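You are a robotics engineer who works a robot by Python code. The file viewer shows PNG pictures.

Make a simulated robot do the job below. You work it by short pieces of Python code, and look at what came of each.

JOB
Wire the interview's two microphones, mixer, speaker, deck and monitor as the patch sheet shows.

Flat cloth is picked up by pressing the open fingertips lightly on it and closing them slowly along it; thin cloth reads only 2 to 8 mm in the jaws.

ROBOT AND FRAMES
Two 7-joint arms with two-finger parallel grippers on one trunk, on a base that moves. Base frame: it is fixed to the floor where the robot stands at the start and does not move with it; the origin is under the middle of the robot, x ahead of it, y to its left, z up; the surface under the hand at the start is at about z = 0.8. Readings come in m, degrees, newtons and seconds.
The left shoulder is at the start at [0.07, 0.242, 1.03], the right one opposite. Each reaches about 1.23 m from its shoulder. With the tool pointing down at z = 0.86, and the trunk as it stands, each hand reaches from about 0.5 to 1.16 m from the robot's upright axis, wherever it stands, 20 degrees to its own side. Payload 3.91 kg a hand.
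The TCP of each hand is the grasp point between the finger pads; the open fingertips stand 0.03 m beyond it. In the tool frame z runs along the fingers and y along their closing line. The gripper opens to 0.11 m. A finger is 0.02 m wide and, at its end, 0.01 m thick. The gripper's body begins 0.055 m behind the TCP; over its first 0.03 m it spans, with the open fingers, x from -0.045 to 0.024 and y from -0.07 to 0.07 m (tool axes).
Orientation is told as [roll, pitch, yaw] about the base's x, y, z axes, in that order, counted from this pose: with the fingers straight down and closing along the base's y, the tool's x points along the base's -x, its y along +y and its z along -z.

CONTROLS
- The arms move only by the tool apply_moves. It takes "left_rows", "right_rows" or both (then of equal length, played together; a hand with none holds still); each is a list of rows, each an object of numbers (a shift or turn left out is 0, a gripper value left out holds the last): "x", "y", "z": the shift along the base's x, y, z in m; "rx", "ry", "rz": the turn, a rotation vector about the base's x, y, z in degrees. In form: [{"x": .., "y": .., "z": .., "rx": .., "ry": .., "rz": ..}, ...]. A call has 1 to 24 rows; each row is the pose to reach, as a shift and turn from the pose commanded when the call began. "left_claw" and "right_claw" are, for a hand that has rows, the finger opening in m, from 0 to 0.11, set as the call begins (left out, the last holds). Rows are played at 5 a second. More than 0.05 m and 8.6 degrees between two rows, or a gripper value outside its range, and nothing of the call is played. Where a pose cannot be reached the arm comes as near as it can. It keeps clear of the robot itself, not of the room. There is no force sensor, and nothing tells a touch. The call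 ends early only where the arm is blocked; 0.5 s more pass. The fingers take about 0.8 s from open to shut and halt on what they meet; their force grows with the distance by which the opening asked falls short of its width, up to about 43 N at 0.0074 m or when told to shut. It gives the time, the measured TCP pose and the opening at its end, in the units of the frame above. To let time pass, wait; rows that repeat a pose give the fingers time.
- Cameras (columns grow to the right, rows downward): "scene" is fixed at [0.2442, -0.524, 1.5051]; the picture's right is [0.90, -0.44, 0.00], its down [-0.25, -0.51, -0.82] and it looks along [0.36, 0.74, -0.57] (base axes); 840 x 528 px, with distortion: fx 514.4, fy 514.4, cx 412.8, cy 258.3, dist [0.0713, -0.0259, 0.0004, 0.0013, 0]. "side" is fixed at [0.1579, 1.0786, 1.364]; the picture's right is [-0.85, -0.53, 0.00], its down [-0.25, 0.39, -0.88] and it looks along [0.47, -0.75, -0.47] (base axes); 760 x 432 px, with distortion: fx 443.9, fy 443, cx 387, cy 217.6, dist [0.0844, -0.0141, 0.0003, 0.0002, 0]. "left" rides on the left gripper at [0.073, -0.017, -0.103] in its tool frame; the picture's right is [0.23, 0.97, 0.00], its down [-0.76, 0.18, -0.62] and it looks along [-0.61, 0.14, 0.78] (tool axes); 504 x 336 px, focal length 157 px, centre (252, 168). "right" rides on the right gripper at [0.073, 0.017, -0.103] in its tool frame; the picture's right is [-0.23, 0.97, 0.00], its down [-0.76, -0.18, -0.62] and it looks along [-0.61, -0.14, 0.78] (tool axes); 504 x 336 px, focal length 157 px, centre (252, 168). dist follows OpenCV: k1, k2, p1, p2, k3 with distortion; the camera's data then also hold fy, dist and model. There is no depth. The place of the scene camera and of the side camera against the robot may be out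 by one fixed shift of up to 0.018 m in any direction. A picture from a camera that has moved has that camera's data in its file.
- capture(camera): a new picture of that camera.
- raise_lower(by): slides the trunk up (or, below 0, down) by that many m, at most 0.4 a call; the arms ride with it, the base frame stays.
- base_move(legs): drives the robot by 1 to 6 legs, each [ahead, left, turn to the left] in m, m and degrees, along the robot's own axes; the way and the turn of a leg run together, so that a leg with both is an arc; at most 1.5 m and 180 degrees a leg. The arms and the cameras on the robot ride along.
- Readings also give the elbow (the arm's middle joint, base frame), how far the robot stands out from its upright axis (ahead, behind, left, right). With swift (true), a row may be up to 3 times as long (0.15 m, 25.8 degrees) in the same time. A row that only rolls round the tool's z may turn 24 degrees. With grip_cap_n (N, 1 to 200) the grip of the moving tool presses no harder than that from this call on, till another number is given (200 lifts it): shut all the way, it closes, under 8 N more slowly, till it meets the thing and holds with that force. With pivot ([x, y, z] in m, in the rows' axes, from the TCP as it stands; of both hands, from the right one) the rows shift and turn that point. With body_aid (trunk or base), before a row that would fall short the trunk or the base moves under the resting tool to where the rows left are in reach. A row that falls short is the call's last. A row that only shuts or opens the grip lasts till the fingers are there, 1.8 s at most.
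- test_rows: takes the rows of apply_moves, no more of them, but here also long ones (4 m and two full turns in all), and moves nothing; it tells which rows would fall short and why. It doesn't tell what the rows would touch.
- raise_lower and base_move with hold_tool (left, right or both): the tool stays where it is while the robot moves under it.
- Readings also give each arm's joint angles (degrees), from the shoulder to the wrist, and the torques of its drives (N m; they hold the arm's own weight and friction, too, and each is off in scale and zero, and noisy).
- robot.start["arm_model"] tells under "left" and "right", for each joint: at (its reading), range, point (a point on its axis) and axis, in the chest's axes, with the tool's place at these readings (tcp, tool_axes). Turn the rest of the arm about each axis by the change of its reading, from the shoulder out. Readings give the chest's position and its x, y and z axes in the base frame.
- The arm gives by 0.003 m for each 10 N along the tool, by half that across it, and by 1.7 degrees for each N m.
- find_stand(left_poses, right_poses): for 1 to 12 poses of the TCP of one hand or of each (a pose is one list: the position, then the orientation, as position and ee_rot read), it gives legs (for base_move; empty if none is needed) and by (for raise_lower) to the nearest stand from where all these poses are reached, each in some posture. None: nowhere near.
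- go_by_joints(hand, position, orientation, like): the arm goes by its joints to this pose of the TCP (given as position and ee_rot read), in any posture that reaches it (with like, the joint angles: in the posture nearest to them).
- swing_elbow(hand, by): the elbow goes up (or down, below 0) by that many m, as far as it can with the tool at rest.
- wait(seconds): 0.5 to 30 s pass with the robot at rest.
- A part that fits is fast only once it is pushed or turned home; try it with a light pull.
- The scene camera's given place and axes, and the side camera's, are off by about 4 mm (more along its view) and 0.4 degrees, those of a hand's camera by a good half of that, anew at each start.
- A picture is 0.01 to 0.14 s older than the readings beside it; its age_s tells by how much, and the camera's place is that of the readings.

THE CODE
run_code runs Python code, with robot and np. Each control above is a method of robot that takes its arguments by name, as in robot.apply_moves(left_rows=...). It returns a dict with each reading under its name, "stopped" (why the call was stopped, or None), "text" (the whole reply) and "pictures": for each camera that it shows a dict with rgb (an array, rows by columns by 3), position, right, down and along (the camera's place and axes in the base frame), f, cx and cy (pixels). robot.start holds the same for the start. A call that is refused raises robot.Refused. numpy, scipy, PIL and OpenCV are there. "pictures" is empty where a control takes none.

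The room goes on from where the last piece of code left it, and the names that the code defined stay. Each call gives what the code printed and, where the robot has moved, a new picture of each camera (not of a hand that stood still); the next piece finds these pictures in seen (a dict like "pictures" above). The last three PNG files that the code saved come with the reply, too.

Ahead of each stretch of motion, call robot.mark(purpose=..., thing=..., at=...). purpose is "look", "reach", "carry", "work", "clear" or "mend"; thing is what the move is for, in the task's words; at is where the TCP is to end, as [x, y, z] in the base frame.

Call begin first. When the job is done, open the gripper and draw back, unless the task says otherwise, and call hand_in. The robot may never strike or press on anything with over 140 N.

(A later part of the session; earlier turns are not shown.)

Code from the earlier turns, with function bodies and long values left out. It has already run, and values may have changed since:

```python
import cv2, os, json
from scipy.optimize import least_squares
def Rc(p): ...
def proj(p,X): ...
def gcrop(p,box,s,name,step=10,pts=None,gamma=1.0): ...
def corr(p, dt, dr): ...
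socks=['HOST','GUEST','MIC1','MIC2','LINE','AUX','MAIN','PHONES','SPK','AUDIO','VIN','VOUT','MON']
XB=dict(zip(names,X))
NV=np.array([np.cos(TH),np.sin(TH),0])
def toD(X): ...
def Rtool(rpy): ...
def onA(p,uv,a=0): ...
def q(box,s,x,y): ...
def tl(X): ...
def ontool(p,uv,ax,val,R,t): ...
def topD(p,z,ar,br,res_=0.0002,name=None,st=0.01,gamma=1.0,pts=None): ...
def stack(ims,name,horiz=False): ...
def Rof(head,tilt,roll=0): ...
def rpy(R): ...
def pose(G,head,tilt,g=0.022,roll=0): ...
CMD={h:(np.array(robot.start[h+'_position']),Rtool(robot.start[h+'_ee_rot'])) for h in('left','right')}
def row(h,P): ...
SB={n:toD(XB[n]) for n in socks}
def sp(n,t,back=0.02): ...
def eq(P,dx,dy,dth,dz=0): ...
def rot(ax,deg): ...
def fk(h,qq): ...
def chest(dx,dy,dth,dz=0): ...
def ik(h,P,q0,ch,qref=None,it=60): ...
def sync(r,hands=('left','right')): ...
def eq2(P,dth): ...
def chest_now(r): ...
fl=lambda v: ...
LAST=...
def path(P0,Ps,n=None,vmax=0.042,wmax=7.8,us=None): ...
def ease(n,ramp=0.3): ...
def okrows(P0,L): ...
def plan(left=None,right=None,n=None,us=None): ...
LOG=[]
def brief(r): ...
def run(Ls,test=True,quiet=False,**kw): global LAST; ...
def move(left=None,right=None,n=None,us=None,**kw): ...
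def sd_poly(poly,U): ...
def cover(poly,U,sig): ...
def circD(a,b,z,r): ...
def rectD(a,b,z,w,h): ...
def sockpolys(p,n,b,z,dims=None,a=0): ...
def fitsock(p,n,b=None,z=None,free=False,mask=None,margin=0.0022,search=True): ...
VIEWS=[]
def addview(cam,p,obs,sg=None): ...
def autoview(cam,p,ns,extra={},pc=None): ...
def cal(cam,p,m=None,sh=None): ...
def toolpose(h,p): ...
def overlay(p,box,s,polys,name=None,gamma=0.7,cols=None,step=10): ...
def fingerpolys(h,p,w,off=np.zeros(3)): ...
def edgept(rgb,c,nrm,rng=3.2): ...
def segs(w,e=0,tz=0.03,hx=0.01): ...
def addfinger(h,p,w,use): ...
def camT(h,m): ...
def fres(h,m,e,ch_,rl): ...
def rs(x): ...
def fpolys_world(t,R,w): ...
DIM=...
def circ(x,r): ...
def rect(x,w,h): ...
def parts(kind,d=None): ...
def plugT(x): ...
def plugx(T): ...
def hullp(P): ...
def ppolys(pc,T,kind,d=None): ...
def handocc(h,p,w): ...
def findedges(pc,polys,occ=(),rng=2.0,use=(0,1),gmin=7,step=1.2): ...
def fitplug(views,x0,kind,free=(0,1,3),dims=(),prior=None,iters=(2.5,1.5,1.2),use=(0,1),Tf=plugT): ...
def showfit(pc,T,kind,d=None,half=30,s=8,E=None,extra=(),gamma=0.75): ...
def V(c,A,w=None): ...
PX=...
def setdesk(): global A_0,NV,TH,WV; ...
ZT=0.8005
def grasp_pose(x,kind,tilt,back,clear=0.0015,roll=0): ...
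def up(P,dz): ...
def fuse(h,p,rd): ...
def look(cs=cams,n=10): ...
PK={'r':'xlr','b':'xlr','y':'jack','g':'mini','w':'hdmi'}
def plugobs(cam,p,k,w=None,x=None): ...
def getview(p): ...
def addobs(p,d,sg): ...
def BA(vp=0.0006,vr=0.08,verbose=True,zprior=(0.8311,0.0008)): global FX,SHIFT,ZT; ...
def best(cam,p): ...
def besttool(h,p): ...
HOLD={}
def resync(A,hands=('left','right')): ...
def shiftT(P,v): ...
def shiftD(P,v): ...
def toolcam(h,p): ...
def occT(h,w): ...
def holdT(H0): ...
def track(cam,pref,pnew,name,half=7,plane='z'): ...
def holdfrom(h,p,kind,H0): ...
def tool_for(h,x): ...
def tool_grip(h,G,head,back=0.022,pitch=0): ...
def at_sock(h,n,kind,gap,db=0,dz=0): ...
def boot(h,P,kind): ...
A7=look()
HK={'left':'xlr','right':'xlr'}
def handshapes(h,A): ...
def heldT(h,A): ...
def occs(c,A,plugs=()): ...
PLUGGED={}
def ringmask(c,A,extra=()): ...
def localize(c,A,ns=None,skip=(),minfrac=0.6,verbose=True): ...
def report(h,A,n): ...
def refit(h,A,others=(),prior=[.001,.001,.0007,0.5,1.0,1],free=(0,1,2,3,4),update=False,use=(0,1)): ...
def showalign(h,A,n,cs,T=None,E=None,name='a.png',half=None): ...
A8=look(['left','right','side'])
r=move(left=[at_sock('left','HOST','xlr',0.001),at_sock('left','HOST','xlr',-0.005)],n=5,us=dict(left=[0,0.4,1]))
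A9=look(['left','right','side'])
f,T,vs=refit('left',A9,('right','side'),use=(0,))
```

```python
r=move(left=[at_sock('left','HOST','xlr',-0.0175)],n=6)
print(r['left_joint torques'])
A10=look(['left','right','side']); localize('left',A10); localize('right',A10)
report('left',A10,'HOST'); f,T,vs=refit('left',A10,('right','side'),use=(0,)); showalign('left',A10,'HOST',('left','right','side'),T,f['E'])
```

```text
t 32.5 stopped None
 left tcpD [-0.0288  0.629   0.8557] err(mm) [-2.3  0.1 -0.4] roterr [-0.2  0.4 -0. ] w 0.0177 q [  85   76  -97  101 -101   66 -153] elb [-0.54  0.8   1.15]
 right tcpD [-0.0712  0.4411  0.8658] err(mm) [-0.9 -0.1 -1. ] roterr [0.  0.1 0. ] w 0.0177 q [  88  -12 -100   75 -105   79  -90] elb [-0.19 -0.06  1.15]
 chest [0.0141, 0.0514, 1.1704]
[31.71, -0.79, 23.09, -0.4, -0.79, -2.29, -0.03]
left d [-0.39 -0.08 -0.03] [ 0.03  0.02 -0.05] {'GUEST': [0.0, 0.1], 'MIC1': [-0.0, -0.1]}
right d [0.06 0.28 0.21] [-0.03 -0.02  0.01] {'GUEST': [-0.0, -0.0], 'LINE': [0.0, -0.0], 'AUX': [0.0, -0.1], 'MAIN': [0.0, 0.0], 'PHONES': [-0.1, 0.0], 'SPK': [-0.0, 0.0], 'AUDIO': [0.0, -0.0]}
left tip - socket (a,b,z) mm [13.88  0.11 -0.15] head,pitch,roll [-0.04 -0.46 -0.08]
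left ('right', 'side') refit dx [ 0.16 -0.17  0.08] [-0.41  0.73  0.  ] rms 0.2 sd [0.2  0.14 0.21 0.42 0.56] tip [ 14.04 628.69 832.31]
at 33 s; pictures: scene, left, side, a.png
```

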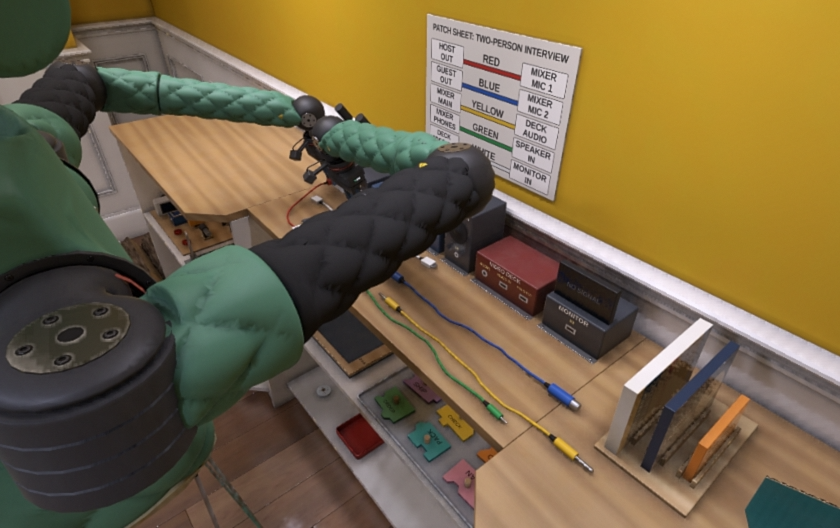

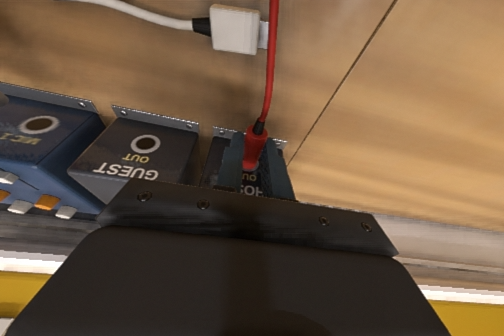

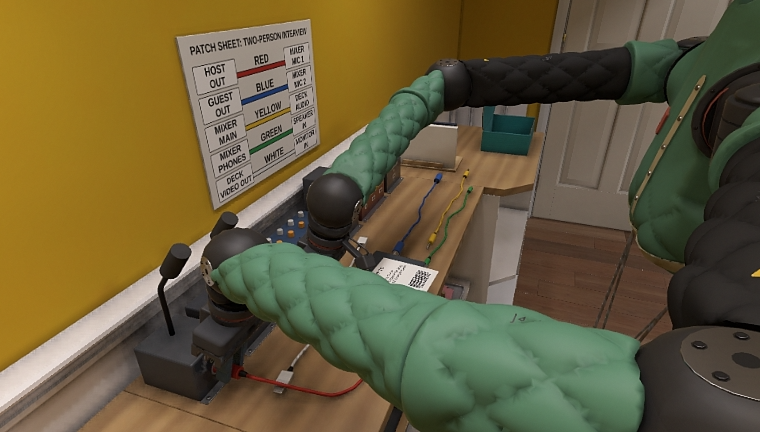

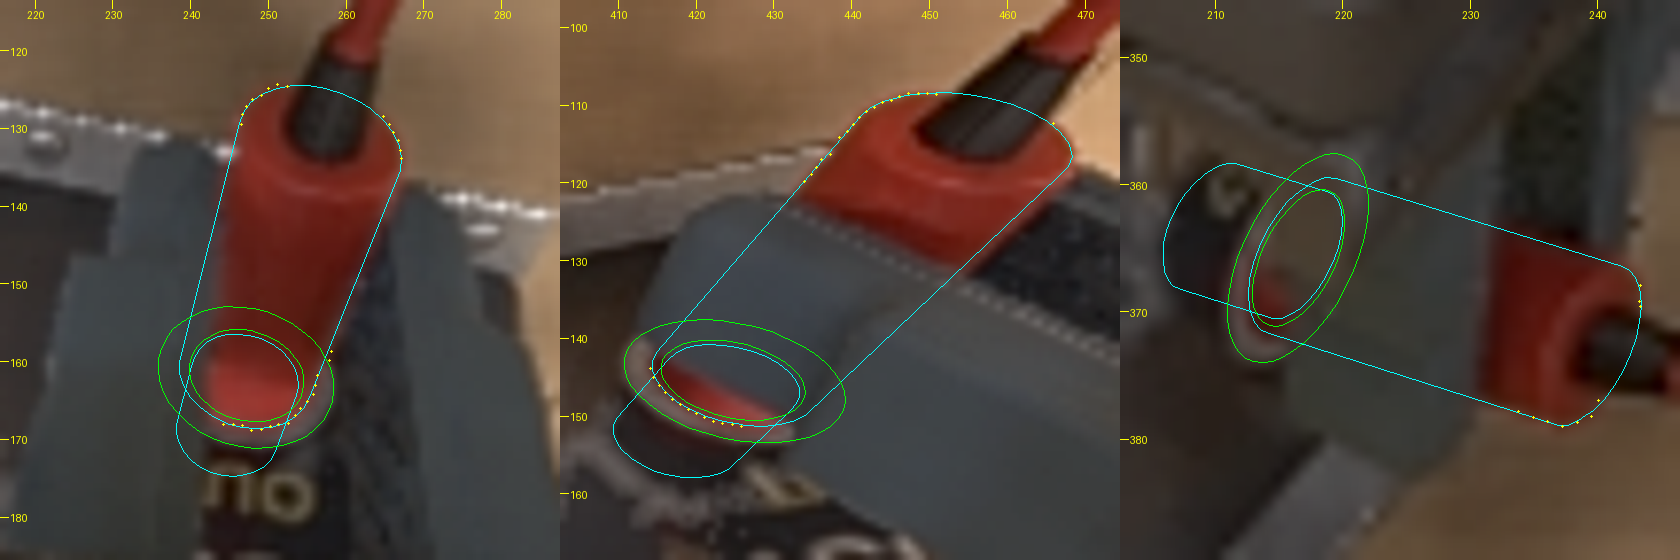

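```python
r=move(left=[at_sock('left','HOST','xlr',-0.0125)],n=3)
print(r['left_joint torques'])
A11=look(['left','right','side']); localize('left',A11); localize('right',A11)
report('left',A11,'HOST'); f,T,vs=refit('left',A11,('right','side'),use=(0,))
for rr in LOG[-5:]: print(rr['left_joint torques'],rr['chest position'])
```

```text
t 33.2 stopped None
 left tcpD [-0.0289  0.629   0.8554] err(mm) [ 2.6  0.  -0.7] roterr [-0.1 -0.1  0.1] w 0.0177 q [  85   76  -97  101 -101   65 -152] elb [-0.54  0.8   1.15]
 right tcpD [-0.0694  0.4409  0.8655] err(mm) [ 0.9 -0.3 -1.3] roterr [0.  0.1 0. ] w 0.0177 q [  88  -12 -100   75 -105   79  -90] elb [-0.19 -0.06  1.15]
 chest [0.0155, 0.0513, 1.1704]
[27.05, 0.85, 18.97, 2.68, 1.07, -0.17, -0.09]
left d [-0.63  0.26 -0.16] [ 0.02  0.03 -0.04] {'GUEST': [0.0, 0.0], 'MIC1': [-0.0, -0.1]}
right d [-0.57 -0.09  0.86] [-0.06 -0.03 -0.05] {'GUEST': [0.0, 0.0], 'LINE': [0.0, -0.0], 'AUX': [0.0, -0.1], 'MAIN': [-0.0, 0.0], 'PHONES': [-0.1, 0.0], 'SPK': [-0.0, 0.0], 'AUDIO': [0.0, -0.0]}
left tip - socket (a,b,z) mm [14.27 -0.06 -0.29] head,pitch,roll [ 0.05 -0.01 -0.06]
left ('right', 'side') refit dx [-0.16 -0.19  0.32] [-0.5   0.76  0.  ] rms 0.2 sd [0.19 0.14 0.2  0.42 0.55] tip [ 14.11 628.45 832.43]
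[26.8, 2.56, 20.04, 0.82, 0.03, 0.19, 0.08] [0.0159, 0.0517, 1.1692]
[28.42, 4.26, 19.69, 1.19, -0.13, 0.12, 0.07] [0.0161, 0.0518, 1.1692]
[29.95, 0.65, 21.61, 0.94, 0.21, -0.88, -0.1] [0.0158, 0.0521, 1.1691]
[31.71, -0.79, 23.09, -0.4, -0.79, -2.29, -0.03] [0.0141, 0.0514, 1.1704]
[27.05, 0.85, 18.97, 2.68, 1.07, -0.17, -0.09] [0.0155, 0.0513, 1.1704]
at 33 s; pictures: scene, side
```

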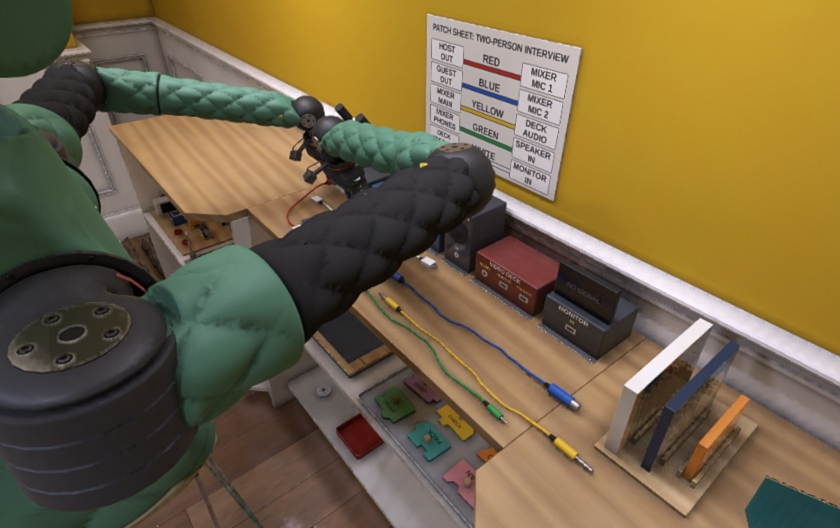

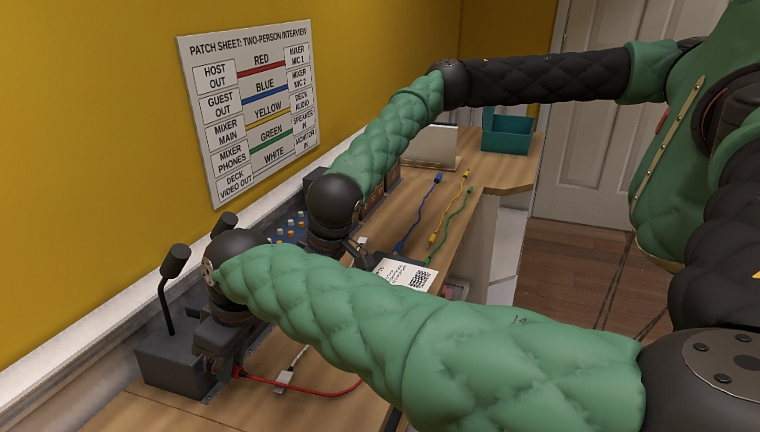

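```python
PLUGGED['HOST']='xlr'; HK['left']=None
resync(A11,['right'])
def retreat_rows(h,Ps,hold=2,n=None):
    L=plan(**{h:Ps},n=n)[h]; return [CMD[h]]*hold+L
def pad(Ls):
    n=max(len(v) for v in Ls.values()); return {h:v+[v[-1]]*(n-len(v)) for h,v in Ls.items()}
P0_=shiftD(CMD['left'],[0.0015,0,0])
Ls={'left':retreat_rows('left',[shiftT(P0_,[0,0,-0.03]),pose((-0.075,0.62,0.895),0,15)],n=7),'right':plan(right=[at_sock('right','MIC1','xlr',0.004)],n=9)['right']}
robot.mark(purpose='carry',thing='red plug to MIXER MIC 1 (left hand lets go at HOST OUT)',at=fl(Ls['right'][-1][0]))
r=run(pad(Ls),left_claw=0.032)
A12=look(['left','right','side']); localize('left',A12); localize('right',A12)
report('right',A12,'MIC1'); refit('right',A12); f,T,vs=refit('right',A12,('left',)); showalign('right',A12,'MIC1',('right','left'),T,f['E'])
```

```text
t 35.7 stopped None
 left tcpD [-0.08    0.6173  0.9164] err(mm) [ 0.7 -2.7  0.1] roterr [-0.1 -0.  -0.2] w 0.0324 q [  89   82  -95  110 -100   71 -150] elb [-0.6   0.81  1.17]
 right tcpD [-0.0477  0.4413  0.8544] err(mm) [-0.3  0.4 -1.3] roterr [-0.  -0.1  0.1] w 0.0177 q [  87  -12 -101   72 -106   78  -92] elb [-0.19 -0.05  1.14]
 chest [0.0154, 0.051, 1.1704]
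left d [-0.33  0.64 -0.42] [0.04 0.04 0.02] {'GUEST': [0.0, 0.0], 'MIC1': [-0.0, -0.1]}
right d [-0.53  0.28  0.6 ] [ 0.01 -0.01 -0.06] {'GUEST': [0.0, 0.0], 'LINE': [-0.0, -0.0], 'AUX': [-0.0, -0.0], 'MAIN': [0.1, 0.0], 'PHONES': [-0.0, -0.0], 'SPK': [-0.0, 0.0]}
right tip - socket (a,b,z) mm [-4.02  0.53 -0.6 ] head,pitch,roll [ 0.02  0.14 -0.03]
right () refit dx [-0.46  0.15  0.65] [-0.38  0.45  0.  ] rms 0.25 sd [0.75 0.19 0.8  0.39 0.82] tip [ -4.48 441.24 832.27]
right ('left',) refit dx [-0.01  0.21  0.39] [0.11 0.69 0.  ] rms 0.28 sd [0.23 0.16 0.24 0.29 0.43] tip [ -4.03 441.59 832.15]
at 36 s; pictures: scene, right, left, side, a.png
```

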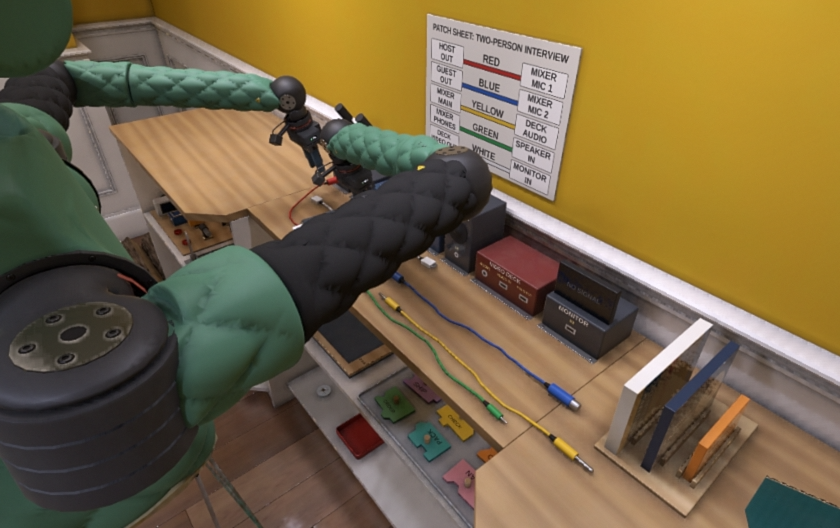

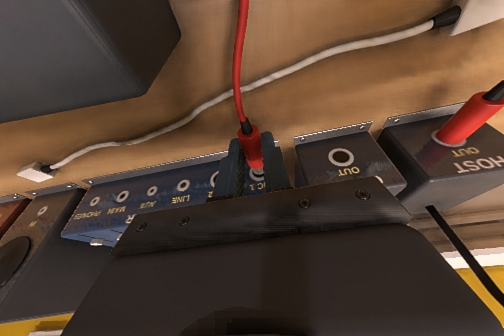

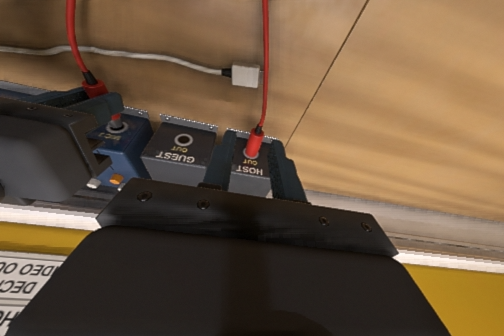

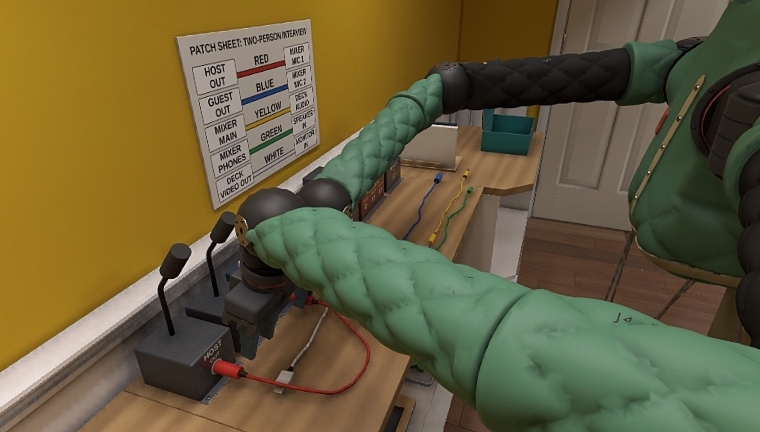

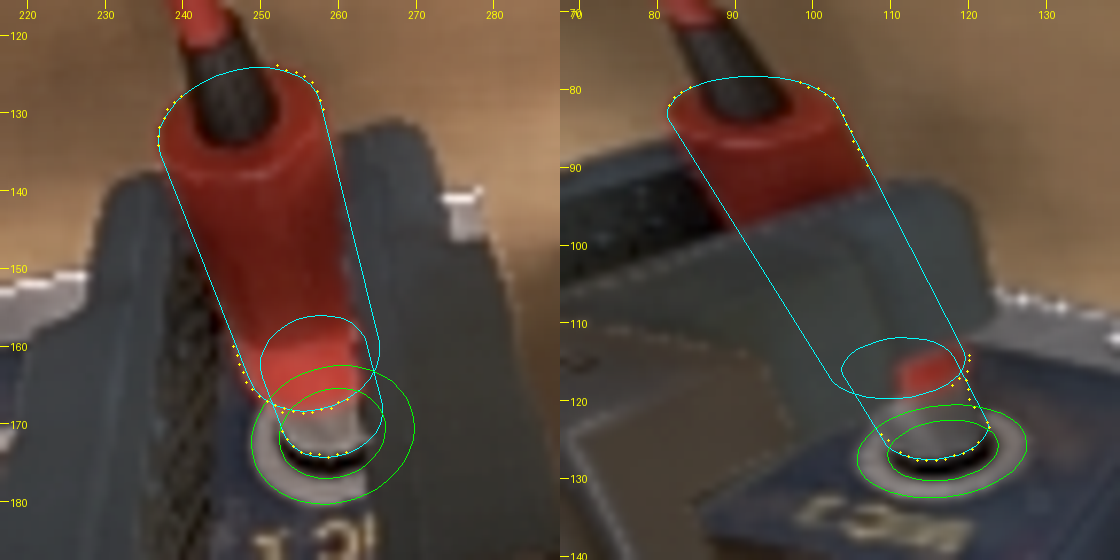

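```python
OTH={'left':'right','right':'left'}
def check(h,n,others=None,use=(0,),show=False):
    A=look(['left','right'],8); localize('left',A,verbose=False); localize('right',A,verbose=False)
    e,x=report(h,A,n); f,T,vs=refit(h,A,(OTH[h],) if others is None else others,use=use)
    print('   torques',LAST[h+'_joint torques'],'w',LAST[h+'_gripper_width'])
    if show: showalign(h,A,n,(h,OTH[h]),T,f['E'] if len(f['E'])>1 else None)
    return A,toD(T[0]+T[1][:,0]*DIM[HK[h]]['Ln'])-SB[n]
def enter(h,n,depth=0.005,db=0,dz=0):
    k=HK[h]; return move(**{h:[at_sock(h,n,k,0.0015,db,dz),at_sock(h,n,k,-depth,db,dz)]},n=5,us={h:[0,0.45,1]},quiet=True)
def home(h,n,over=0.0035,db=0,dz=0):
    k=HK[h]; return move(**{h:[at_sock(h,n,k,-DIM[k]['Ln']-over,db,dz)]},n=max(4,int(DIM[k]['Ln']/0.003)+1),quiet=True)
def tug(h,n,back=0.0015,db=0,dz=0):
    k=HK[h]; return move(**{h:[at_sock(h,n,k,-DIM[k]['Ln']+back,db,dz)]},n=3,quiet=True)
HOLD['right']=holdT(HOLD['right'])([0,0.00015,0.0003,0,0.3,0])
resync(A12,['right'])
robot.mark(purpose='work',thing='red plug into MIXER MIC 1',at=fl(at_sock('right','MIC1','xlr',-0.014)[0]))
enter('right','MIC1'); A13,e=check('right','MIC1',show=True)
if e[0]>0.0025:
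    home('right','MIC1'); A14,e=check('right','MIC1',show=True)
    if e[0]>0.0133:
        tug('right','MIC1'); A15,e=check('right','MIC1',show=True)
```

```text
right tip - socket (a,b,z) mm [ 3.48 -0.15 -0.1 ] head,pitch,roll [ 0.1  -0.06  0.26]
right ('left',) refit dx [ 0.05 -0.01  0.12] [-0.2   0.55  0.  ] rms 0.26 sd [0.28 0.19 0.27 0.44 0.61] tip [  3.53 440.49 832.3 ]
   torques [45.94, -4.28, 31.06, 0.84, -0.33, -1.11, -0.04] w 0.0177
right tip - socket (a,b,z) mm [13.29 -0.12 -0.15] head,pitch,roll [ 0.11 -0.56  0.21]
right ('left',) refit dx [0.03 0.01 0.11] [-0.18  0.43  0.  ] rms 0.27 sd [0.28 0.17 0.27 0.4  0.59] tip [ 13.32 440.56 832.16]
   torques [48.32, -0.25, 27.67, -5.41, -2.4, -1.7, -0.05] w 0.0177
right tip - socket (a,b,z) mm [13.51 -0.13 -0.09] head,pitch,roll [0.17 0.02 0.33]
right ('left',) refit dx [-0.16  0.11  0.23] [-0.04  0.54  0.  ] rms 0.2 sd [0.26 0.16 0.27 0.35 0.57] tip [ 13.35 440.73 832.41]
   torques [46.54, -6.45, 29.73, 4.94, 0.89, -0.55, -0.09] w 0.0177
at 39 s; pictures: scene, right, side, a.png
```

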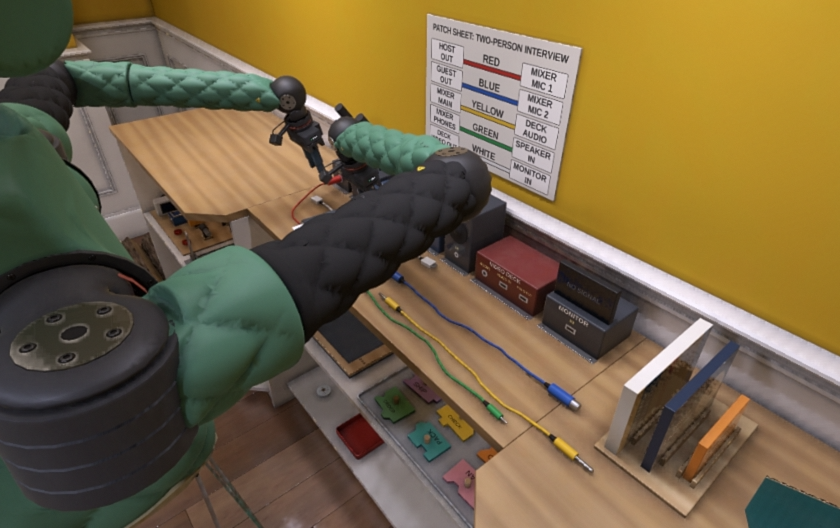

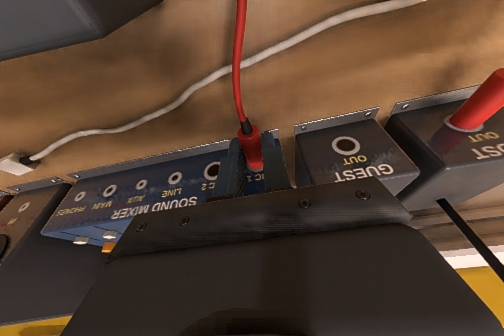

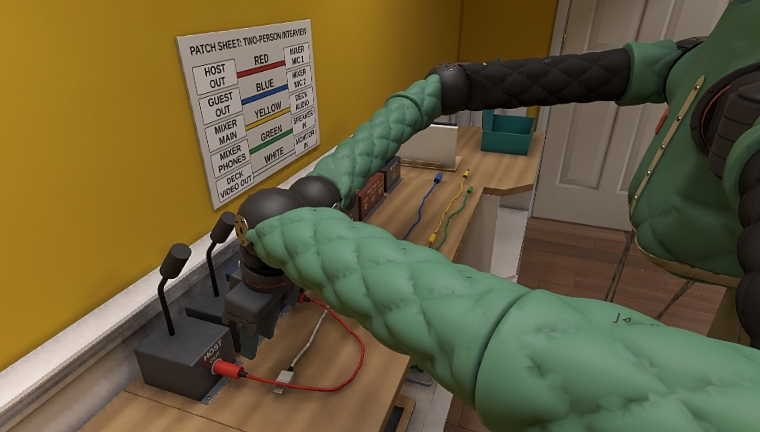

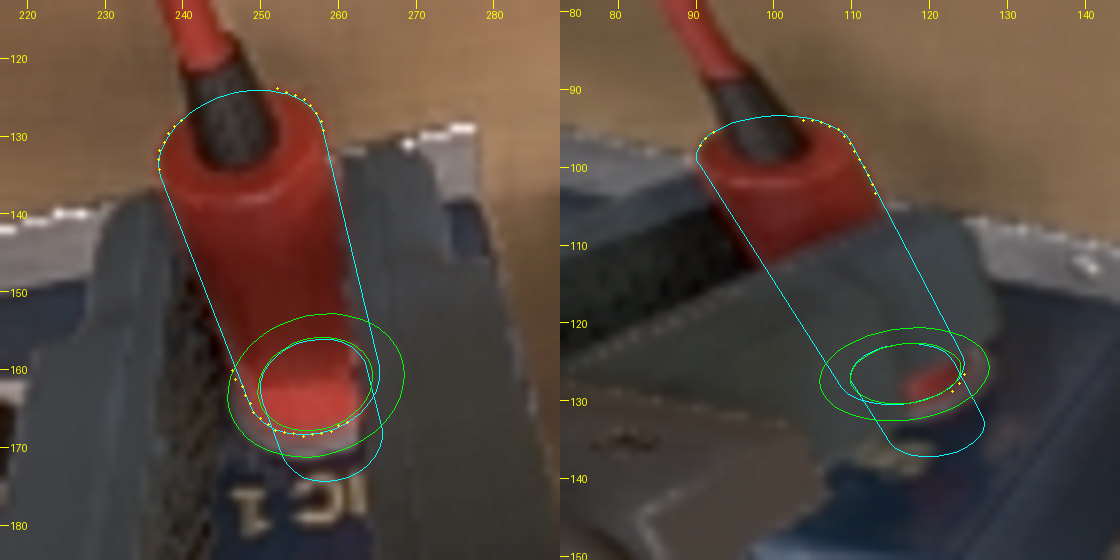

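```python
PLUGGED['MIC1']='xlr'; HK['right']=None
def xfromP(k,head):
    c=toD(XB['P_'+k]); L=DIM[PK[k[0]]]['L']; hd=np.radians(head); return np.array([c[0]+np.cos(hd)*L/2,c[1]+np.sin(hd)*L/2,ZT+DIM[PK[k[0]]]['r'],head,0,0])
PX['bL']=xfromP('bL',91); PX['bR']=xfromP('bR',-88.5); print(PX['bL'],PX['bR'])
GL=grasp_pose(PX['bL'],'xlr',15,0.023); GR=grasp_pose(PX['bR'],'xlr',15,0.023)
P0_=shiftD(CMD['right'],[0.0015,0,0])
# let go and rise first, then travel
fR,_=path(CMD['right'],[shiftT(P0_,[0,0,-0.035]),pose((-0.085,0.36,0.93),-12,15),pose((-0.115,-0.15,0.93),-78,15),up(GR,0.02)],us=[0,0.08,0.22,0.8,1])
fL,_=path(CMD['left'],[pose((-0.10,0.57,0.925),10,15),pose((-0.135,0.25,0.935),80,15),up(GL,0.02)],us=[0,0.25,0.8,1])
e_=ease(22,0.16)
Ls={'right':[CMD['right']]*2+[fR(s) for s in e_],'left':[CMD['left']]*2+[fL(s) for s in e_]}
print(okrows(CMD['right'],Ls['right']),okrows(CMD['left'],Ls['left']))
print(np.round([np.linalg.norm(a[0]-b[0]) for a,b in zip(Ls['left'],Ls['right'])],2))
for h in Ls: print(h,np.array([toD(P[0]) for P in Ls[h]]).round(3).tolist())
robot.mark(purpose='reach',thing='blue cable, both plugs',at=fl(GL[0]))
if okrows(CMD['right'],Ls['right']) and okrows(CMD['left'],Ls['left']): r=run(Ls,right_claw=0.032)
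```

```text
[-0.1389  0.1922  0.8101 91.      0.      0.    ] [ -0.1198  -0.2822   0.8101 -88.5      0.       0.    ]
False False
[0.2  0.2  0.2  0.19 0.18 0.18 0.2  0.22 0.24 0.27 0.29 0.3  0.32 0.34 0.35 0.36 0.37 0.38 0.39 0.4  0.41 0.41 0.42 0.42]
right [[-0.031, 0.441, 0.855], [-0.031, 0.441, 0.855], [-0.031, 0.441, 0.857], [-0.032, 0.441, 0.866], [-0.037, 0.441, 0.884], [-0.052, 0.429, 0.912], [-0.078, 0.393, 0.941], [-0.092, 0.354, 0.951], [-0.096, 0.314, 0.951], [-0.1, 0.269, 0.951], [-0.103, 0.22, 0.951], [-0.106, 0.168, 0.951], [-0.108, 0.116, 0.951], [-0.11, 0.063, 0.951], [-0.111, 0.011, 0.951], [-0.113, -0.039, 0.951], [-0.114, -0.085, 0.951], [-0.115, -0.126, 0.951], [-0.117, -0.161, 0.949], [-0.118, -0.192, 0.929], [-0.119, -0.221, 0.897], [-0.12, -0.242, 0.869], [-0.12, -0.251, 0.856], [-0.121, -0.253, 0.854]]
left [[-0.081, 0.62, 0.916], [-0.081, 0.62, 0.916], [-0.081, 0.62, 0.917], [-0.084, 0.617, 0.92], [-0.088, 0.611, 0.927], [-0.094, 0.601, 0.935], [-0.099, 0.589, 0.941], [-0.104, 0.574, 0.945], [-0.108, 0.557, 0.947], [-0.112, 0.534, 0.949], [-0.116, 0.505, 0.951], [-0.12, 0.472, 0.952], [-0.123, 0.436, 0.953], [-0.126, 0.398, 0.954], [-0.129, 0.36, 0.955], [-0.132, 0.323, 0.956], [-0.134, 0.289, 0.956], [-0.135, 0.258, 0.956], [-0.136, 0.232, 0.953], [-0.137, 0.209, 0.933], [-0.138, 0.187, 0.9], [-0.138, 0.171, 0.87], [-0.138, 0.164, 0.856], [-0.138, 0.163, 0.854]]
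at 39 s; pictures: none, as the robot has not moved
```

```python
def release(h,end,w=0.032,n=5,thing=''):
    P0_=shiftD(CMD[h],[0.0015,0,0])
    robot.mark(purpose='clear',thing=thing,at=fl(end[0]))
    return run({h:retreat_rows(h,[shiftT(P0_,[0,0,-0.03]),end],n=n)},**{h+'_claw':w},quiet=True)
release('right',pose((-0.06,0.425,0.90),-5,15),thing='red plug in MIXER MIC 1')
A16=look(['left','right'],8); localize('left',A16); localize('right',A16)
for n in('HOST','MIC1'):
    f=fitplug([(best(c,A16[c]),occs(c,A16)) for c in('left','right')],[0,SB[n][1],SB[n][2],0,0,0],'xlr',free=(0,),use=(0,)); print(n,'shoulder at',f['x'][0]*1e3,f['rms'],f['sd'])
robot.mark(purpose='reach',thing='blue cable, both plugs',at=fl(GL[0]))
Ls=plan([pose((-0.10,0.57,0.925),10,15),pose((-0.135,0.23,0.93),82,15),up(GL,0.02)],[pose((-0.085,0.32,0.925),-18,15),pose((-0.115,-0.19,0.915),-80,15),up(GR,0.02)],us=dict(left=[0,0.2,0.8,1],right=[0,0.16,0.85,1]))
print(np.round([np.linalg.norm(a[0]-b[0]) for a,b in zip(Ls['left'],Ls['right'])],2))
r=run(Ls)
A17=look(); localize('left',A17); localize('right',A17)
```

```text
left d [-0.46  0.48 -0.3 ] [ 0.06  0.05 -0.02] {'GUEST': [0.0, 0.1], 'MIC2': [-0.0, -0.1]}
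right d [-0.96  0.05  0.19] [-0.08  0.01 -0.1 ] {'GUEST': [0.0, -0.0], 'MIC2': [-0.1, 0.0], 'AUX': [-0.0, 0.0], 'MAIN': [0.0, -0.0], 'PHONES': [0.1, -0.1], 'AUDIO': [0.0, 0.0], 'VIN': [-0.0, 0.1], 'VOUT': [-0.1, -0.1]}
HOST shoulder at 0.36972982200793675 0.31642317114856766 [0.1254]
MIC1 shoulder at -0.4423924094173164 0.3765458021966452 [0.1851]
[0.2  0.2  0.22 0.23 0.26 0.28 0.29 0.31 0.32 0.33 0.34 0.34 0.35 0.36 0.36 0.37 0.38 0.39 0.4  0.41 0.41 0.42 0.42]
t 47.0 stopped None
 left tcpD [-0.1391  0.1605  0.8538] err(mm) [-0.7 -2.3 -0.3] roterr [-0.   0.2 -0.5] w 0.0324 q [  83   39  -97  118 -103   98   -9] elb [-0.27  0.6   1.11]
 right tcpD [-0.1205 -0.2525  0.8518] err(mm) [ 0.   0.2 -2.3] roterr [-0.1 -0.2  0. ] w 0.0326 q [  88   55 -103  119 -106   91  -26] elb [-0.37 -0.63  1.15]
 chest [0.0179, 0.044, 1.174]
left d [0.53 0.72 0.61] [ 0.01 -0.04  0.01] {'PHONES': [0.0, -0.0], 'SPK': [-0.0, 0.0]}
no rings right
at 47 s; pictures: scene, right, left, side
```

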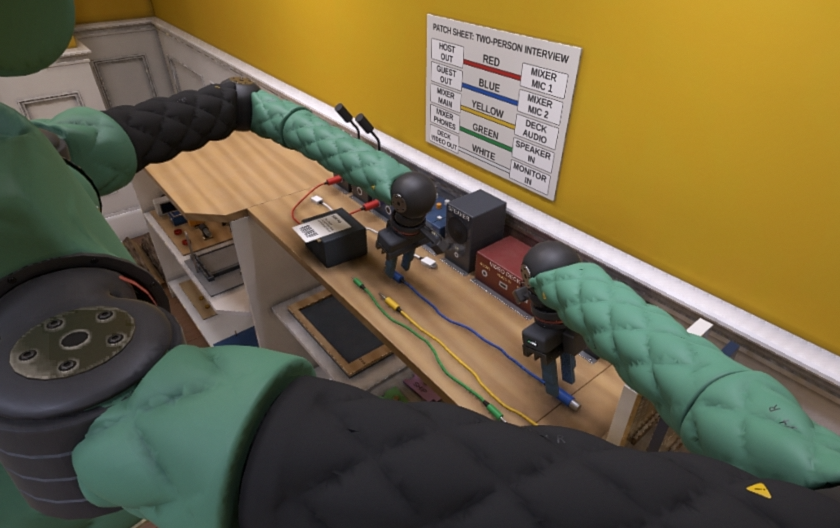

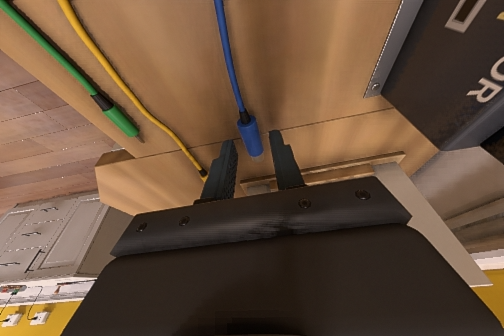

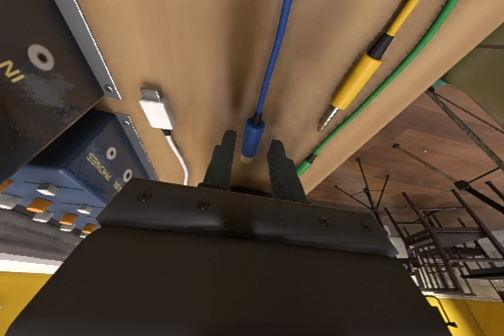

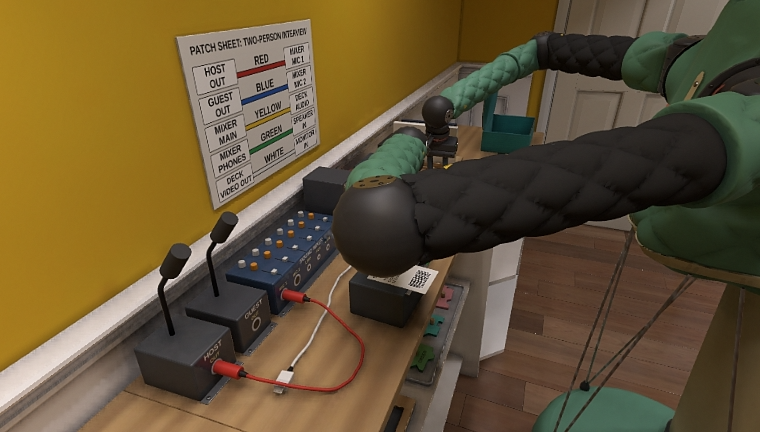

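```python
stack([gcrop(A17['left'],(125,75,195,145),8,None,gamma=0.8),gcrop(A7['left'],(190,35,275,105),8,None,gamma=0.8),gcrop(A17['right'],(350,0,504,110),5,None,gamma=0.6)],'a.png',True)
ims=[]
for h,k in(('left','bL'),('right','bR')):
    f=fitplug([(best(h,A17[h]),occs(h,A17))],PX[k],'xlr',free=(0,1,3),prior=[.003,.003,1,2,1,1],iters=(3,1.8,1.2)); print(k,PX[k],f['x'],f['rms'])
    ims.append(showfit(best(h,A17[h]),plugT(f['x']),'xlr',half=32,s=8,E=f['E'][0]))
ims.append(gcrop(A17['side'],(205,280,320,390),4.6,None))
stack(ims,'b.png',True)
```

```text
bL [-0.1389  0.1922  0.8101 91.      0.      0.    ] [-0.1398  0.1972  0.8101 92.3287  0.      0.    ] 0.2720752401085445
bR [ -0.1198  -0.2822   0.8101 -88.5      0.       0.    ] [ -0.1198  -0.2835   0.8101 -87.7814   0.       0.    ] 0.2643550261905589
at 47 s; pictures: b.png
```

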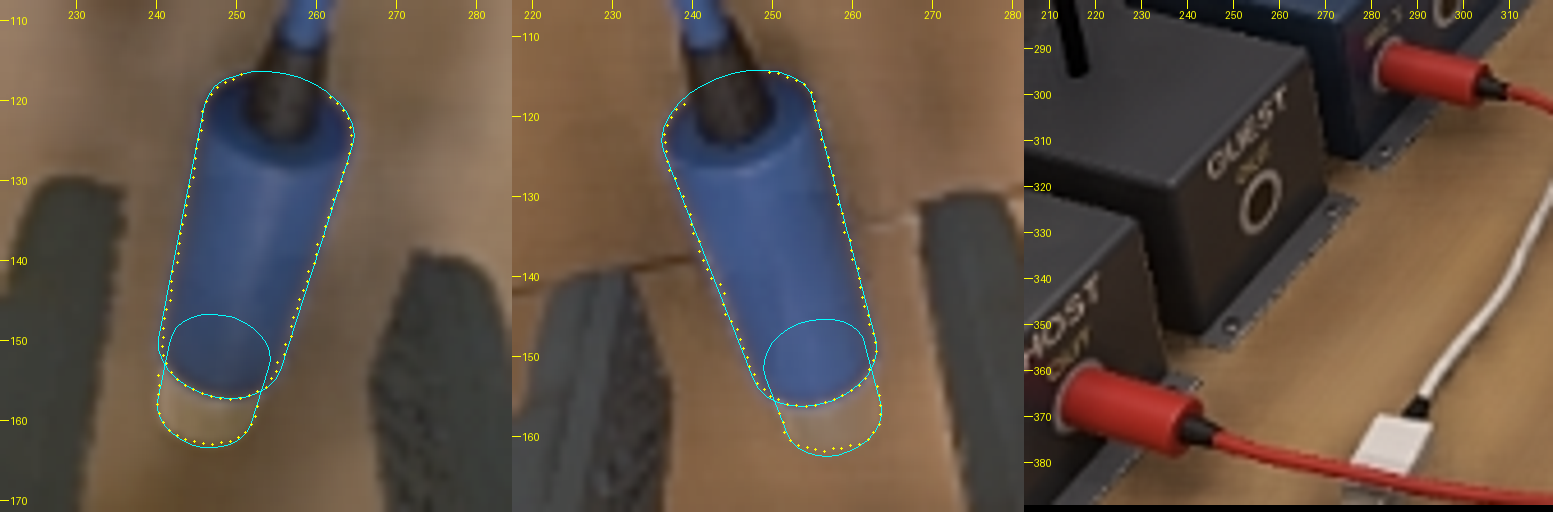

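```python
stack([gcrop(A17['left'],(125,75,195,145),8,None,gamma=0.8),gcrop(A7['left'],(190,35,275,105),8,None,gamma=0.8),gcrop(A17['right'],(350,0,504,110),5,None,gamma=0.6)],'white.png',True)
for v in VIEWS:
    for k in('P_bL','P_bR'): v['obs'].pop(k,None)
def pickfit(h,k,A,free=(0,1,3)):
    kind=PK[k[0]]; x=np.array(PX[k],float); x[2]=ZT+DIM[kind]['r']
    f=fitplug([(best(h,A[h]),occs(h,A))],x,kind,free=free,prior=[.003,.003,1,2,1,1],iters=(3,1.8,1.2)); PX[k]=f['x']; print(k,f['x'],round(f['rms'],2)); return f
def grab(jobs,A,n=5,**kw):
    """jobs: hand -> (plug, tilt, back, clear)"""
    resync(A,list(jobs)); G={h:grasp_pose(PX[k],PK[k[0]],t,b,c) for h,(k,t,b,c) in jobs.items()}
    move(**{h:[up(G[h],0.008),G[h]] for h in G},n=n,quiet=True,**kw); return G
def close(jobs,**kw):
    r=run({h:[CMD[h]]*3 for h in jobs},test=False,**{h+'_claw':0.0 for h in jobs},**kw); A=look(['left','right']); ims=[]
    for h,(k,t,b,c) in jobs.items():
        localize(h,A); kind=PK[k[0]]; HK[h]=kind; tt,R=besttool(h,A[h]); T=plugT(PX[k])
        HOLD[h]=holdfrom(h,A[h],kind,(R.T@(T[0]-tt),R.T@T[1])); print('  tip clearance',((tt+R@[0.01,0,0.03])[2]-ZT)*1e3)
        ims.append(showfit(toolcam(h,A[h]),HOLD[h],kind,half=32,s=8))
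    stack(ims,'hold.png',True); return A
pickfit('left','bL',A17); pickfit('right','bR',A17)
jobs={'left':('bL',15,0.023,0.0015),'right':('bR',15,0.023,0.0015)}
grab(jobs,A17); A18=close(jobs)
```

```text
bL [-0.1398  0.1972  0.8101 92.3287  0.      0.    ] 0.27
bR [ -0.1198  -0.2835   0.8101 -87.7814   0.       0.    ] 0.26
t 49.5 stopped None
 left tcpD [-0.1368  0.1682  0.834 ] err(mm) [ 1.8  0.4 -0.1] roterr [ 0.2 -0.1  0.2] w 0.0178 q [  81   40  -97  117 -105   96   -8] elb [-0.27  0.6   1.11]
 right tcpD [-0.1199 -0.2552  0.8358] err(mm) [ 1.  -1.2  1.7] roterr [ 0.  -0.1 -0.2] w 0.0176 q [  87   55 -104  119 -107   90  -26] elb [-0.37 -0.63  1.15]
 chest [0.0179, 0.0439, 1.174]
left d [ 0.87 -0.69 -0.46] [-0.04 -0.01 -0.05] {'MAIN': [0.1, 0.0], 'PHONES': [-0.0, -0.0]}
left hold [-22.1123  -0.2816  30.8166] fit [ 0.3345 -0.3199] 0.10980074125133277 rms 0.3
  tip clearance 1.5110656327398386
no rings right
right hold [-21.5667   0.5967  31.6164] fit [0.2953 0.4534] 0.41042649985133317 rms 0.34
  tip clearance 2.527039090206018
at 50 s; pictures: scene, right, left, side, hold.png
```

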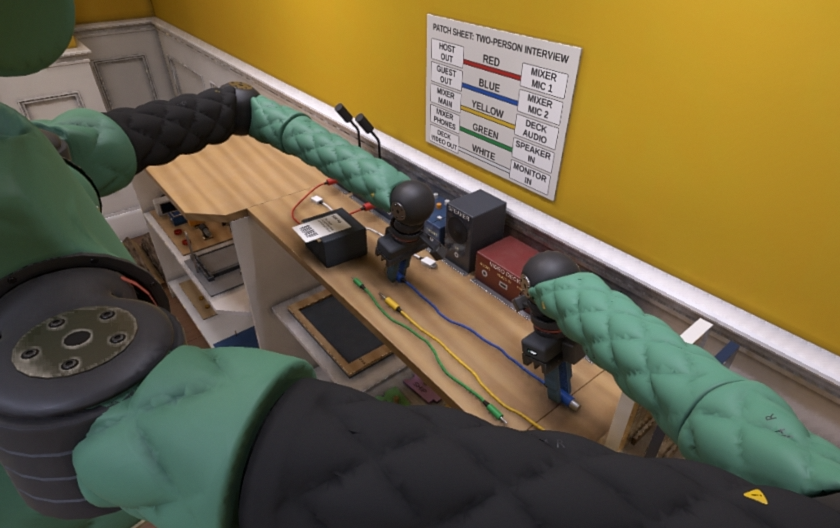

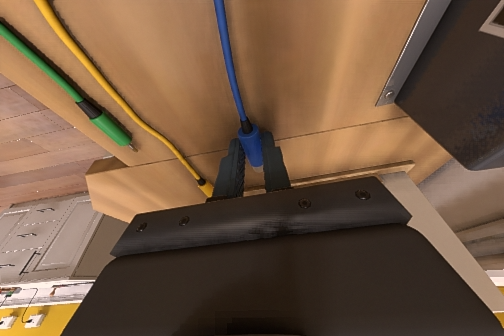

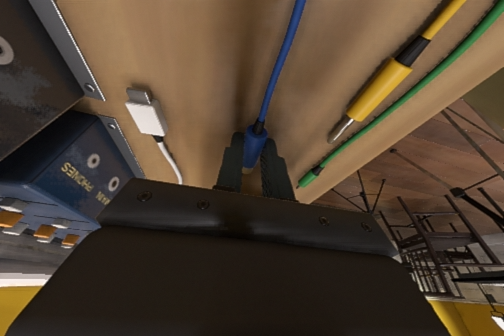

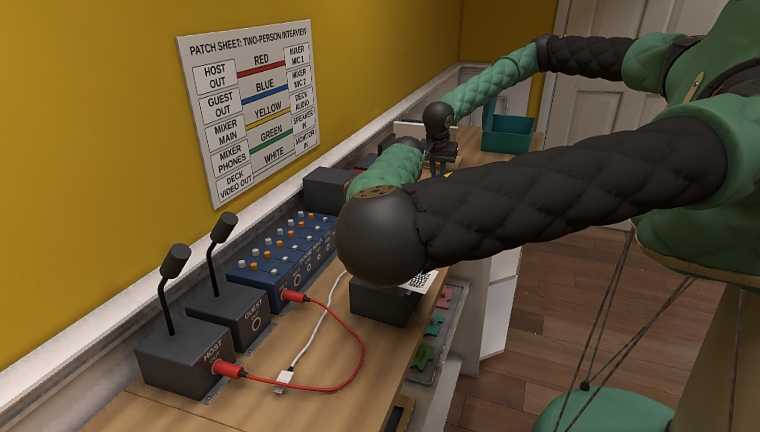

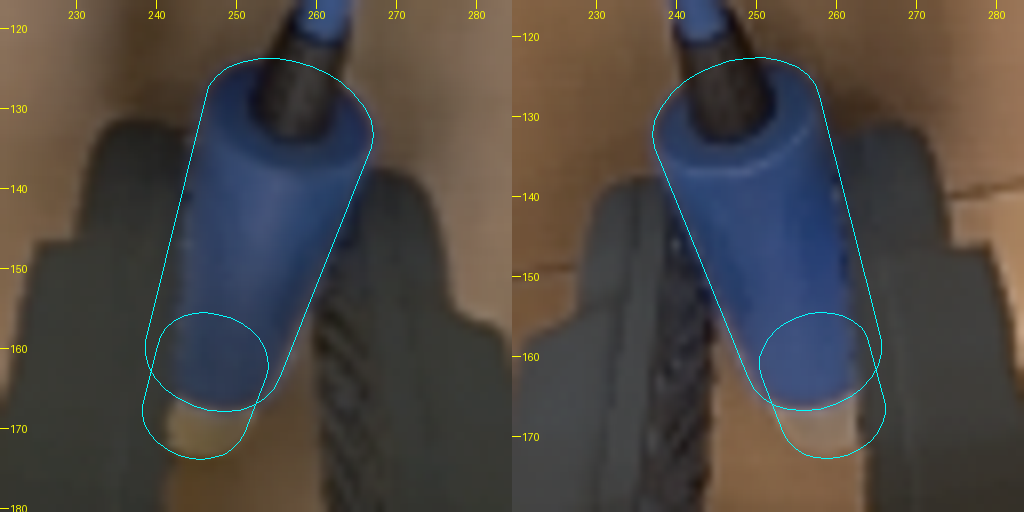

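```python
CEN={'left':(0.0001,0.1),'right':(-0.0001,0.0)}
def centre(h):
    H=HOLD[h]; yaw=np.degrees(np.arctan2(H[1][1,0],np.hypot(H[1][0,0],H[1][2,0]))); p=H[0].copy(); p[1]=CEN[h][0]
    HOLD[h]=(p,H[1]@rot([0,0,1],CEN[h][1]-yaw))
for h in('left','right'): centre(h)
resync(A18)
def slack(Ls): return np.round([np.linalg.norm(boot('left',a,HK['left'])-boot('right',b,HK['right'])) for a,b in zip([CMD['left']]+Ls['left'],[CMD['right']]+Ls['right'])],3)
Lp=[tool_grip('left',(-0.135,0.18,0.87),88),tool_grip('left',(-0.10,0.40,0.95),65),tool_grip('left',(-0.09,0.62,0.925),25),tool_grip('left',(-0.075,0.61,0.875),0)]
Rp=[tool_grip('right',(-0.118,-0.225,0.87),-87),tool_grip('right',(-0.09,0.035,0.95),-65),tool_grip('right',(-0.075,0.36,0.92),-30),at_sock('right','MIC2','xlr',0.005)]
us=[0,0.11,0.44,0.83,1]
try:
    Ls=plan(Lp,Rp,us=dict(left=us,right=us))
    print(len(Ls['left']),slack(Ls))
    for h in Ls: print(h,np.array([toD(P[0]) for P in Ls[h]]).round(3).tolist())
except ValueError as ex: print(ex)
stack([gcrop(A17['left'],(125,75,195,145),8,None,gamma=0.8),gcrop(A7['left'],(190,35,275,105),8,None,gamma=0.8),gcrop(A18['left'],(115,80,185,150),8,None,gamma=0.8)],'white.png',True)
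```

```text
too long
at 50 s; pictures: white.png
```

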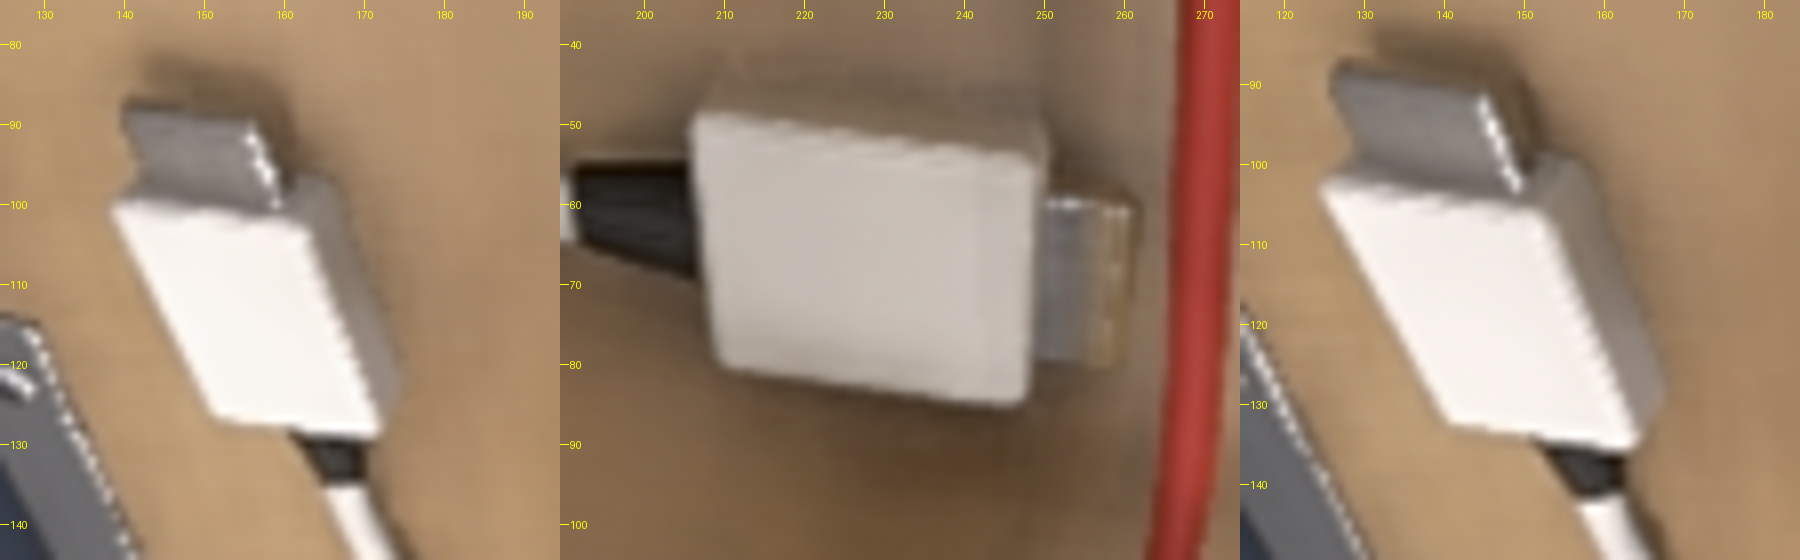

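```python
Lp=[tool_grip('left',(-0.135,0.18,0.87),88),tool_grip('left',(-0.10,0.40,0.95),65),tool_grip('left',(-0.085,0.635,0.92),20)]
Rp=[tool_grip('right',(-0.118,-0.225,0.87),-87),tool_grip('right',(-0.09,0.04,0.95),-65),tool_grip('right',(-0.07,0.395,0.905),-25)]
us=[0,0.12,0.5,1]
Ls=plan(Lp,Rp,us=dict(left=us,right=us))
print(len(Ls['left']),slack(Ls))
for h in Ls: print(h,np.array([toD(P[0]) for P in Ls[h]]).round(3).tolist())
robot.mark(purpose='carry',thing='blue cable to MIXER MIC 2 and GUEST OUT',at=fl(at_sock('right','MIC2','xlr',0.005)[0]))
if slack(Ls)[1:].max()<=slack(Ls)[0]+0.001: r=run(Ls)
```

```text
22 [0.376 0.375 0.372 0.363 0.349 0.332 0.322 0.316 0.314 0.313 0.31  0.304 0.295 0.286 0.277 0.268 0.258 0.248 0.237 0.228 0.221 0.218 0.217]
left [[-0.137, 0.168, 0.836], [-0.137, 0.168, 0.844], [-0.136, 0.169, 0.864], [-0.136, 0.172, 0.888], [-0.134, 0.18, 0.907], [-0.13, 0.202, 0.924], [-0.124, 0.236, 0.94], [-0.118, 0.276, 0.954], [-0.111, 0.319, 0.965], [-0.106, 0.36, 0.972], [-0.103, 0.394, 0.974], [-0.101, 0.424, 0.974], [-0.099, 0.453, 0.974], [-0.097, 0.481, 0.973], [-0.096, 0.509, 0.971], [-0.094, 0.537, 0.968], [-0.093, 0.563, 0.964], [-0.093, 0.589, 0.959], [-0.092, 0.611, 0.952], [-0.092, 0.625, 0.947], [-0.092, 0.632, 0.944], [-0.092, 0.632, 0.944]]
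right [[-0.12, -0.254, 0.837], [-0.12, -0.251, 0.845], [-0.119, -0.241, 0.865], [-0.119, -0.224, 0.889], [-0.117, -0.199, 0.908], [-0.114, -0.166, 0.925], [-0.11, -0.127, 0.941], [-0.105, -0.084, 0.955], [-0.1, -0.039, 0.966], [-0.096, 0.006, 0.973], [-0.093, 0.047, 0.975], [-0.09, 0.087, 0.975], [-0.088, 0.127, 0.974], [-0.086, 0.167, 0.973], [-0.083, 0.207, 0.97], [-0.081, 0.247, 0.966], [-0.08, 0.287, 0.96], [-0.078, 0.327, 0.952], [-0.077, 0.362, 0.942], [-0.077, 0.386, 0.934], [-0.076, 0.396, 0.931], [-0.076, 0.398, 0.93]]
t 54.9 stopped None
 left tcpD [-0.0936  0.6334  0.9447] err(mm) [-1.7  0.9  0.7] roterr [-0.1 -0.1  0.2] w 0.0178 q [  88   83  -93  111 -104   76 -130] elb [-0.6   0.81  1.17]
 right tcpD [-0.0795  0.398   0.9314] err(mm) [-3.2 -0.1  1.4] roterr [0.2 0.3 0.2] w 0.0176 q [  91   -9  -97   80 -102   88  -65] elb [-0.18 -0.08  1.18]
 chest [0.0142, 0.0509, 1.1749]
at 55 s; pictures: scene, right, left, side
```

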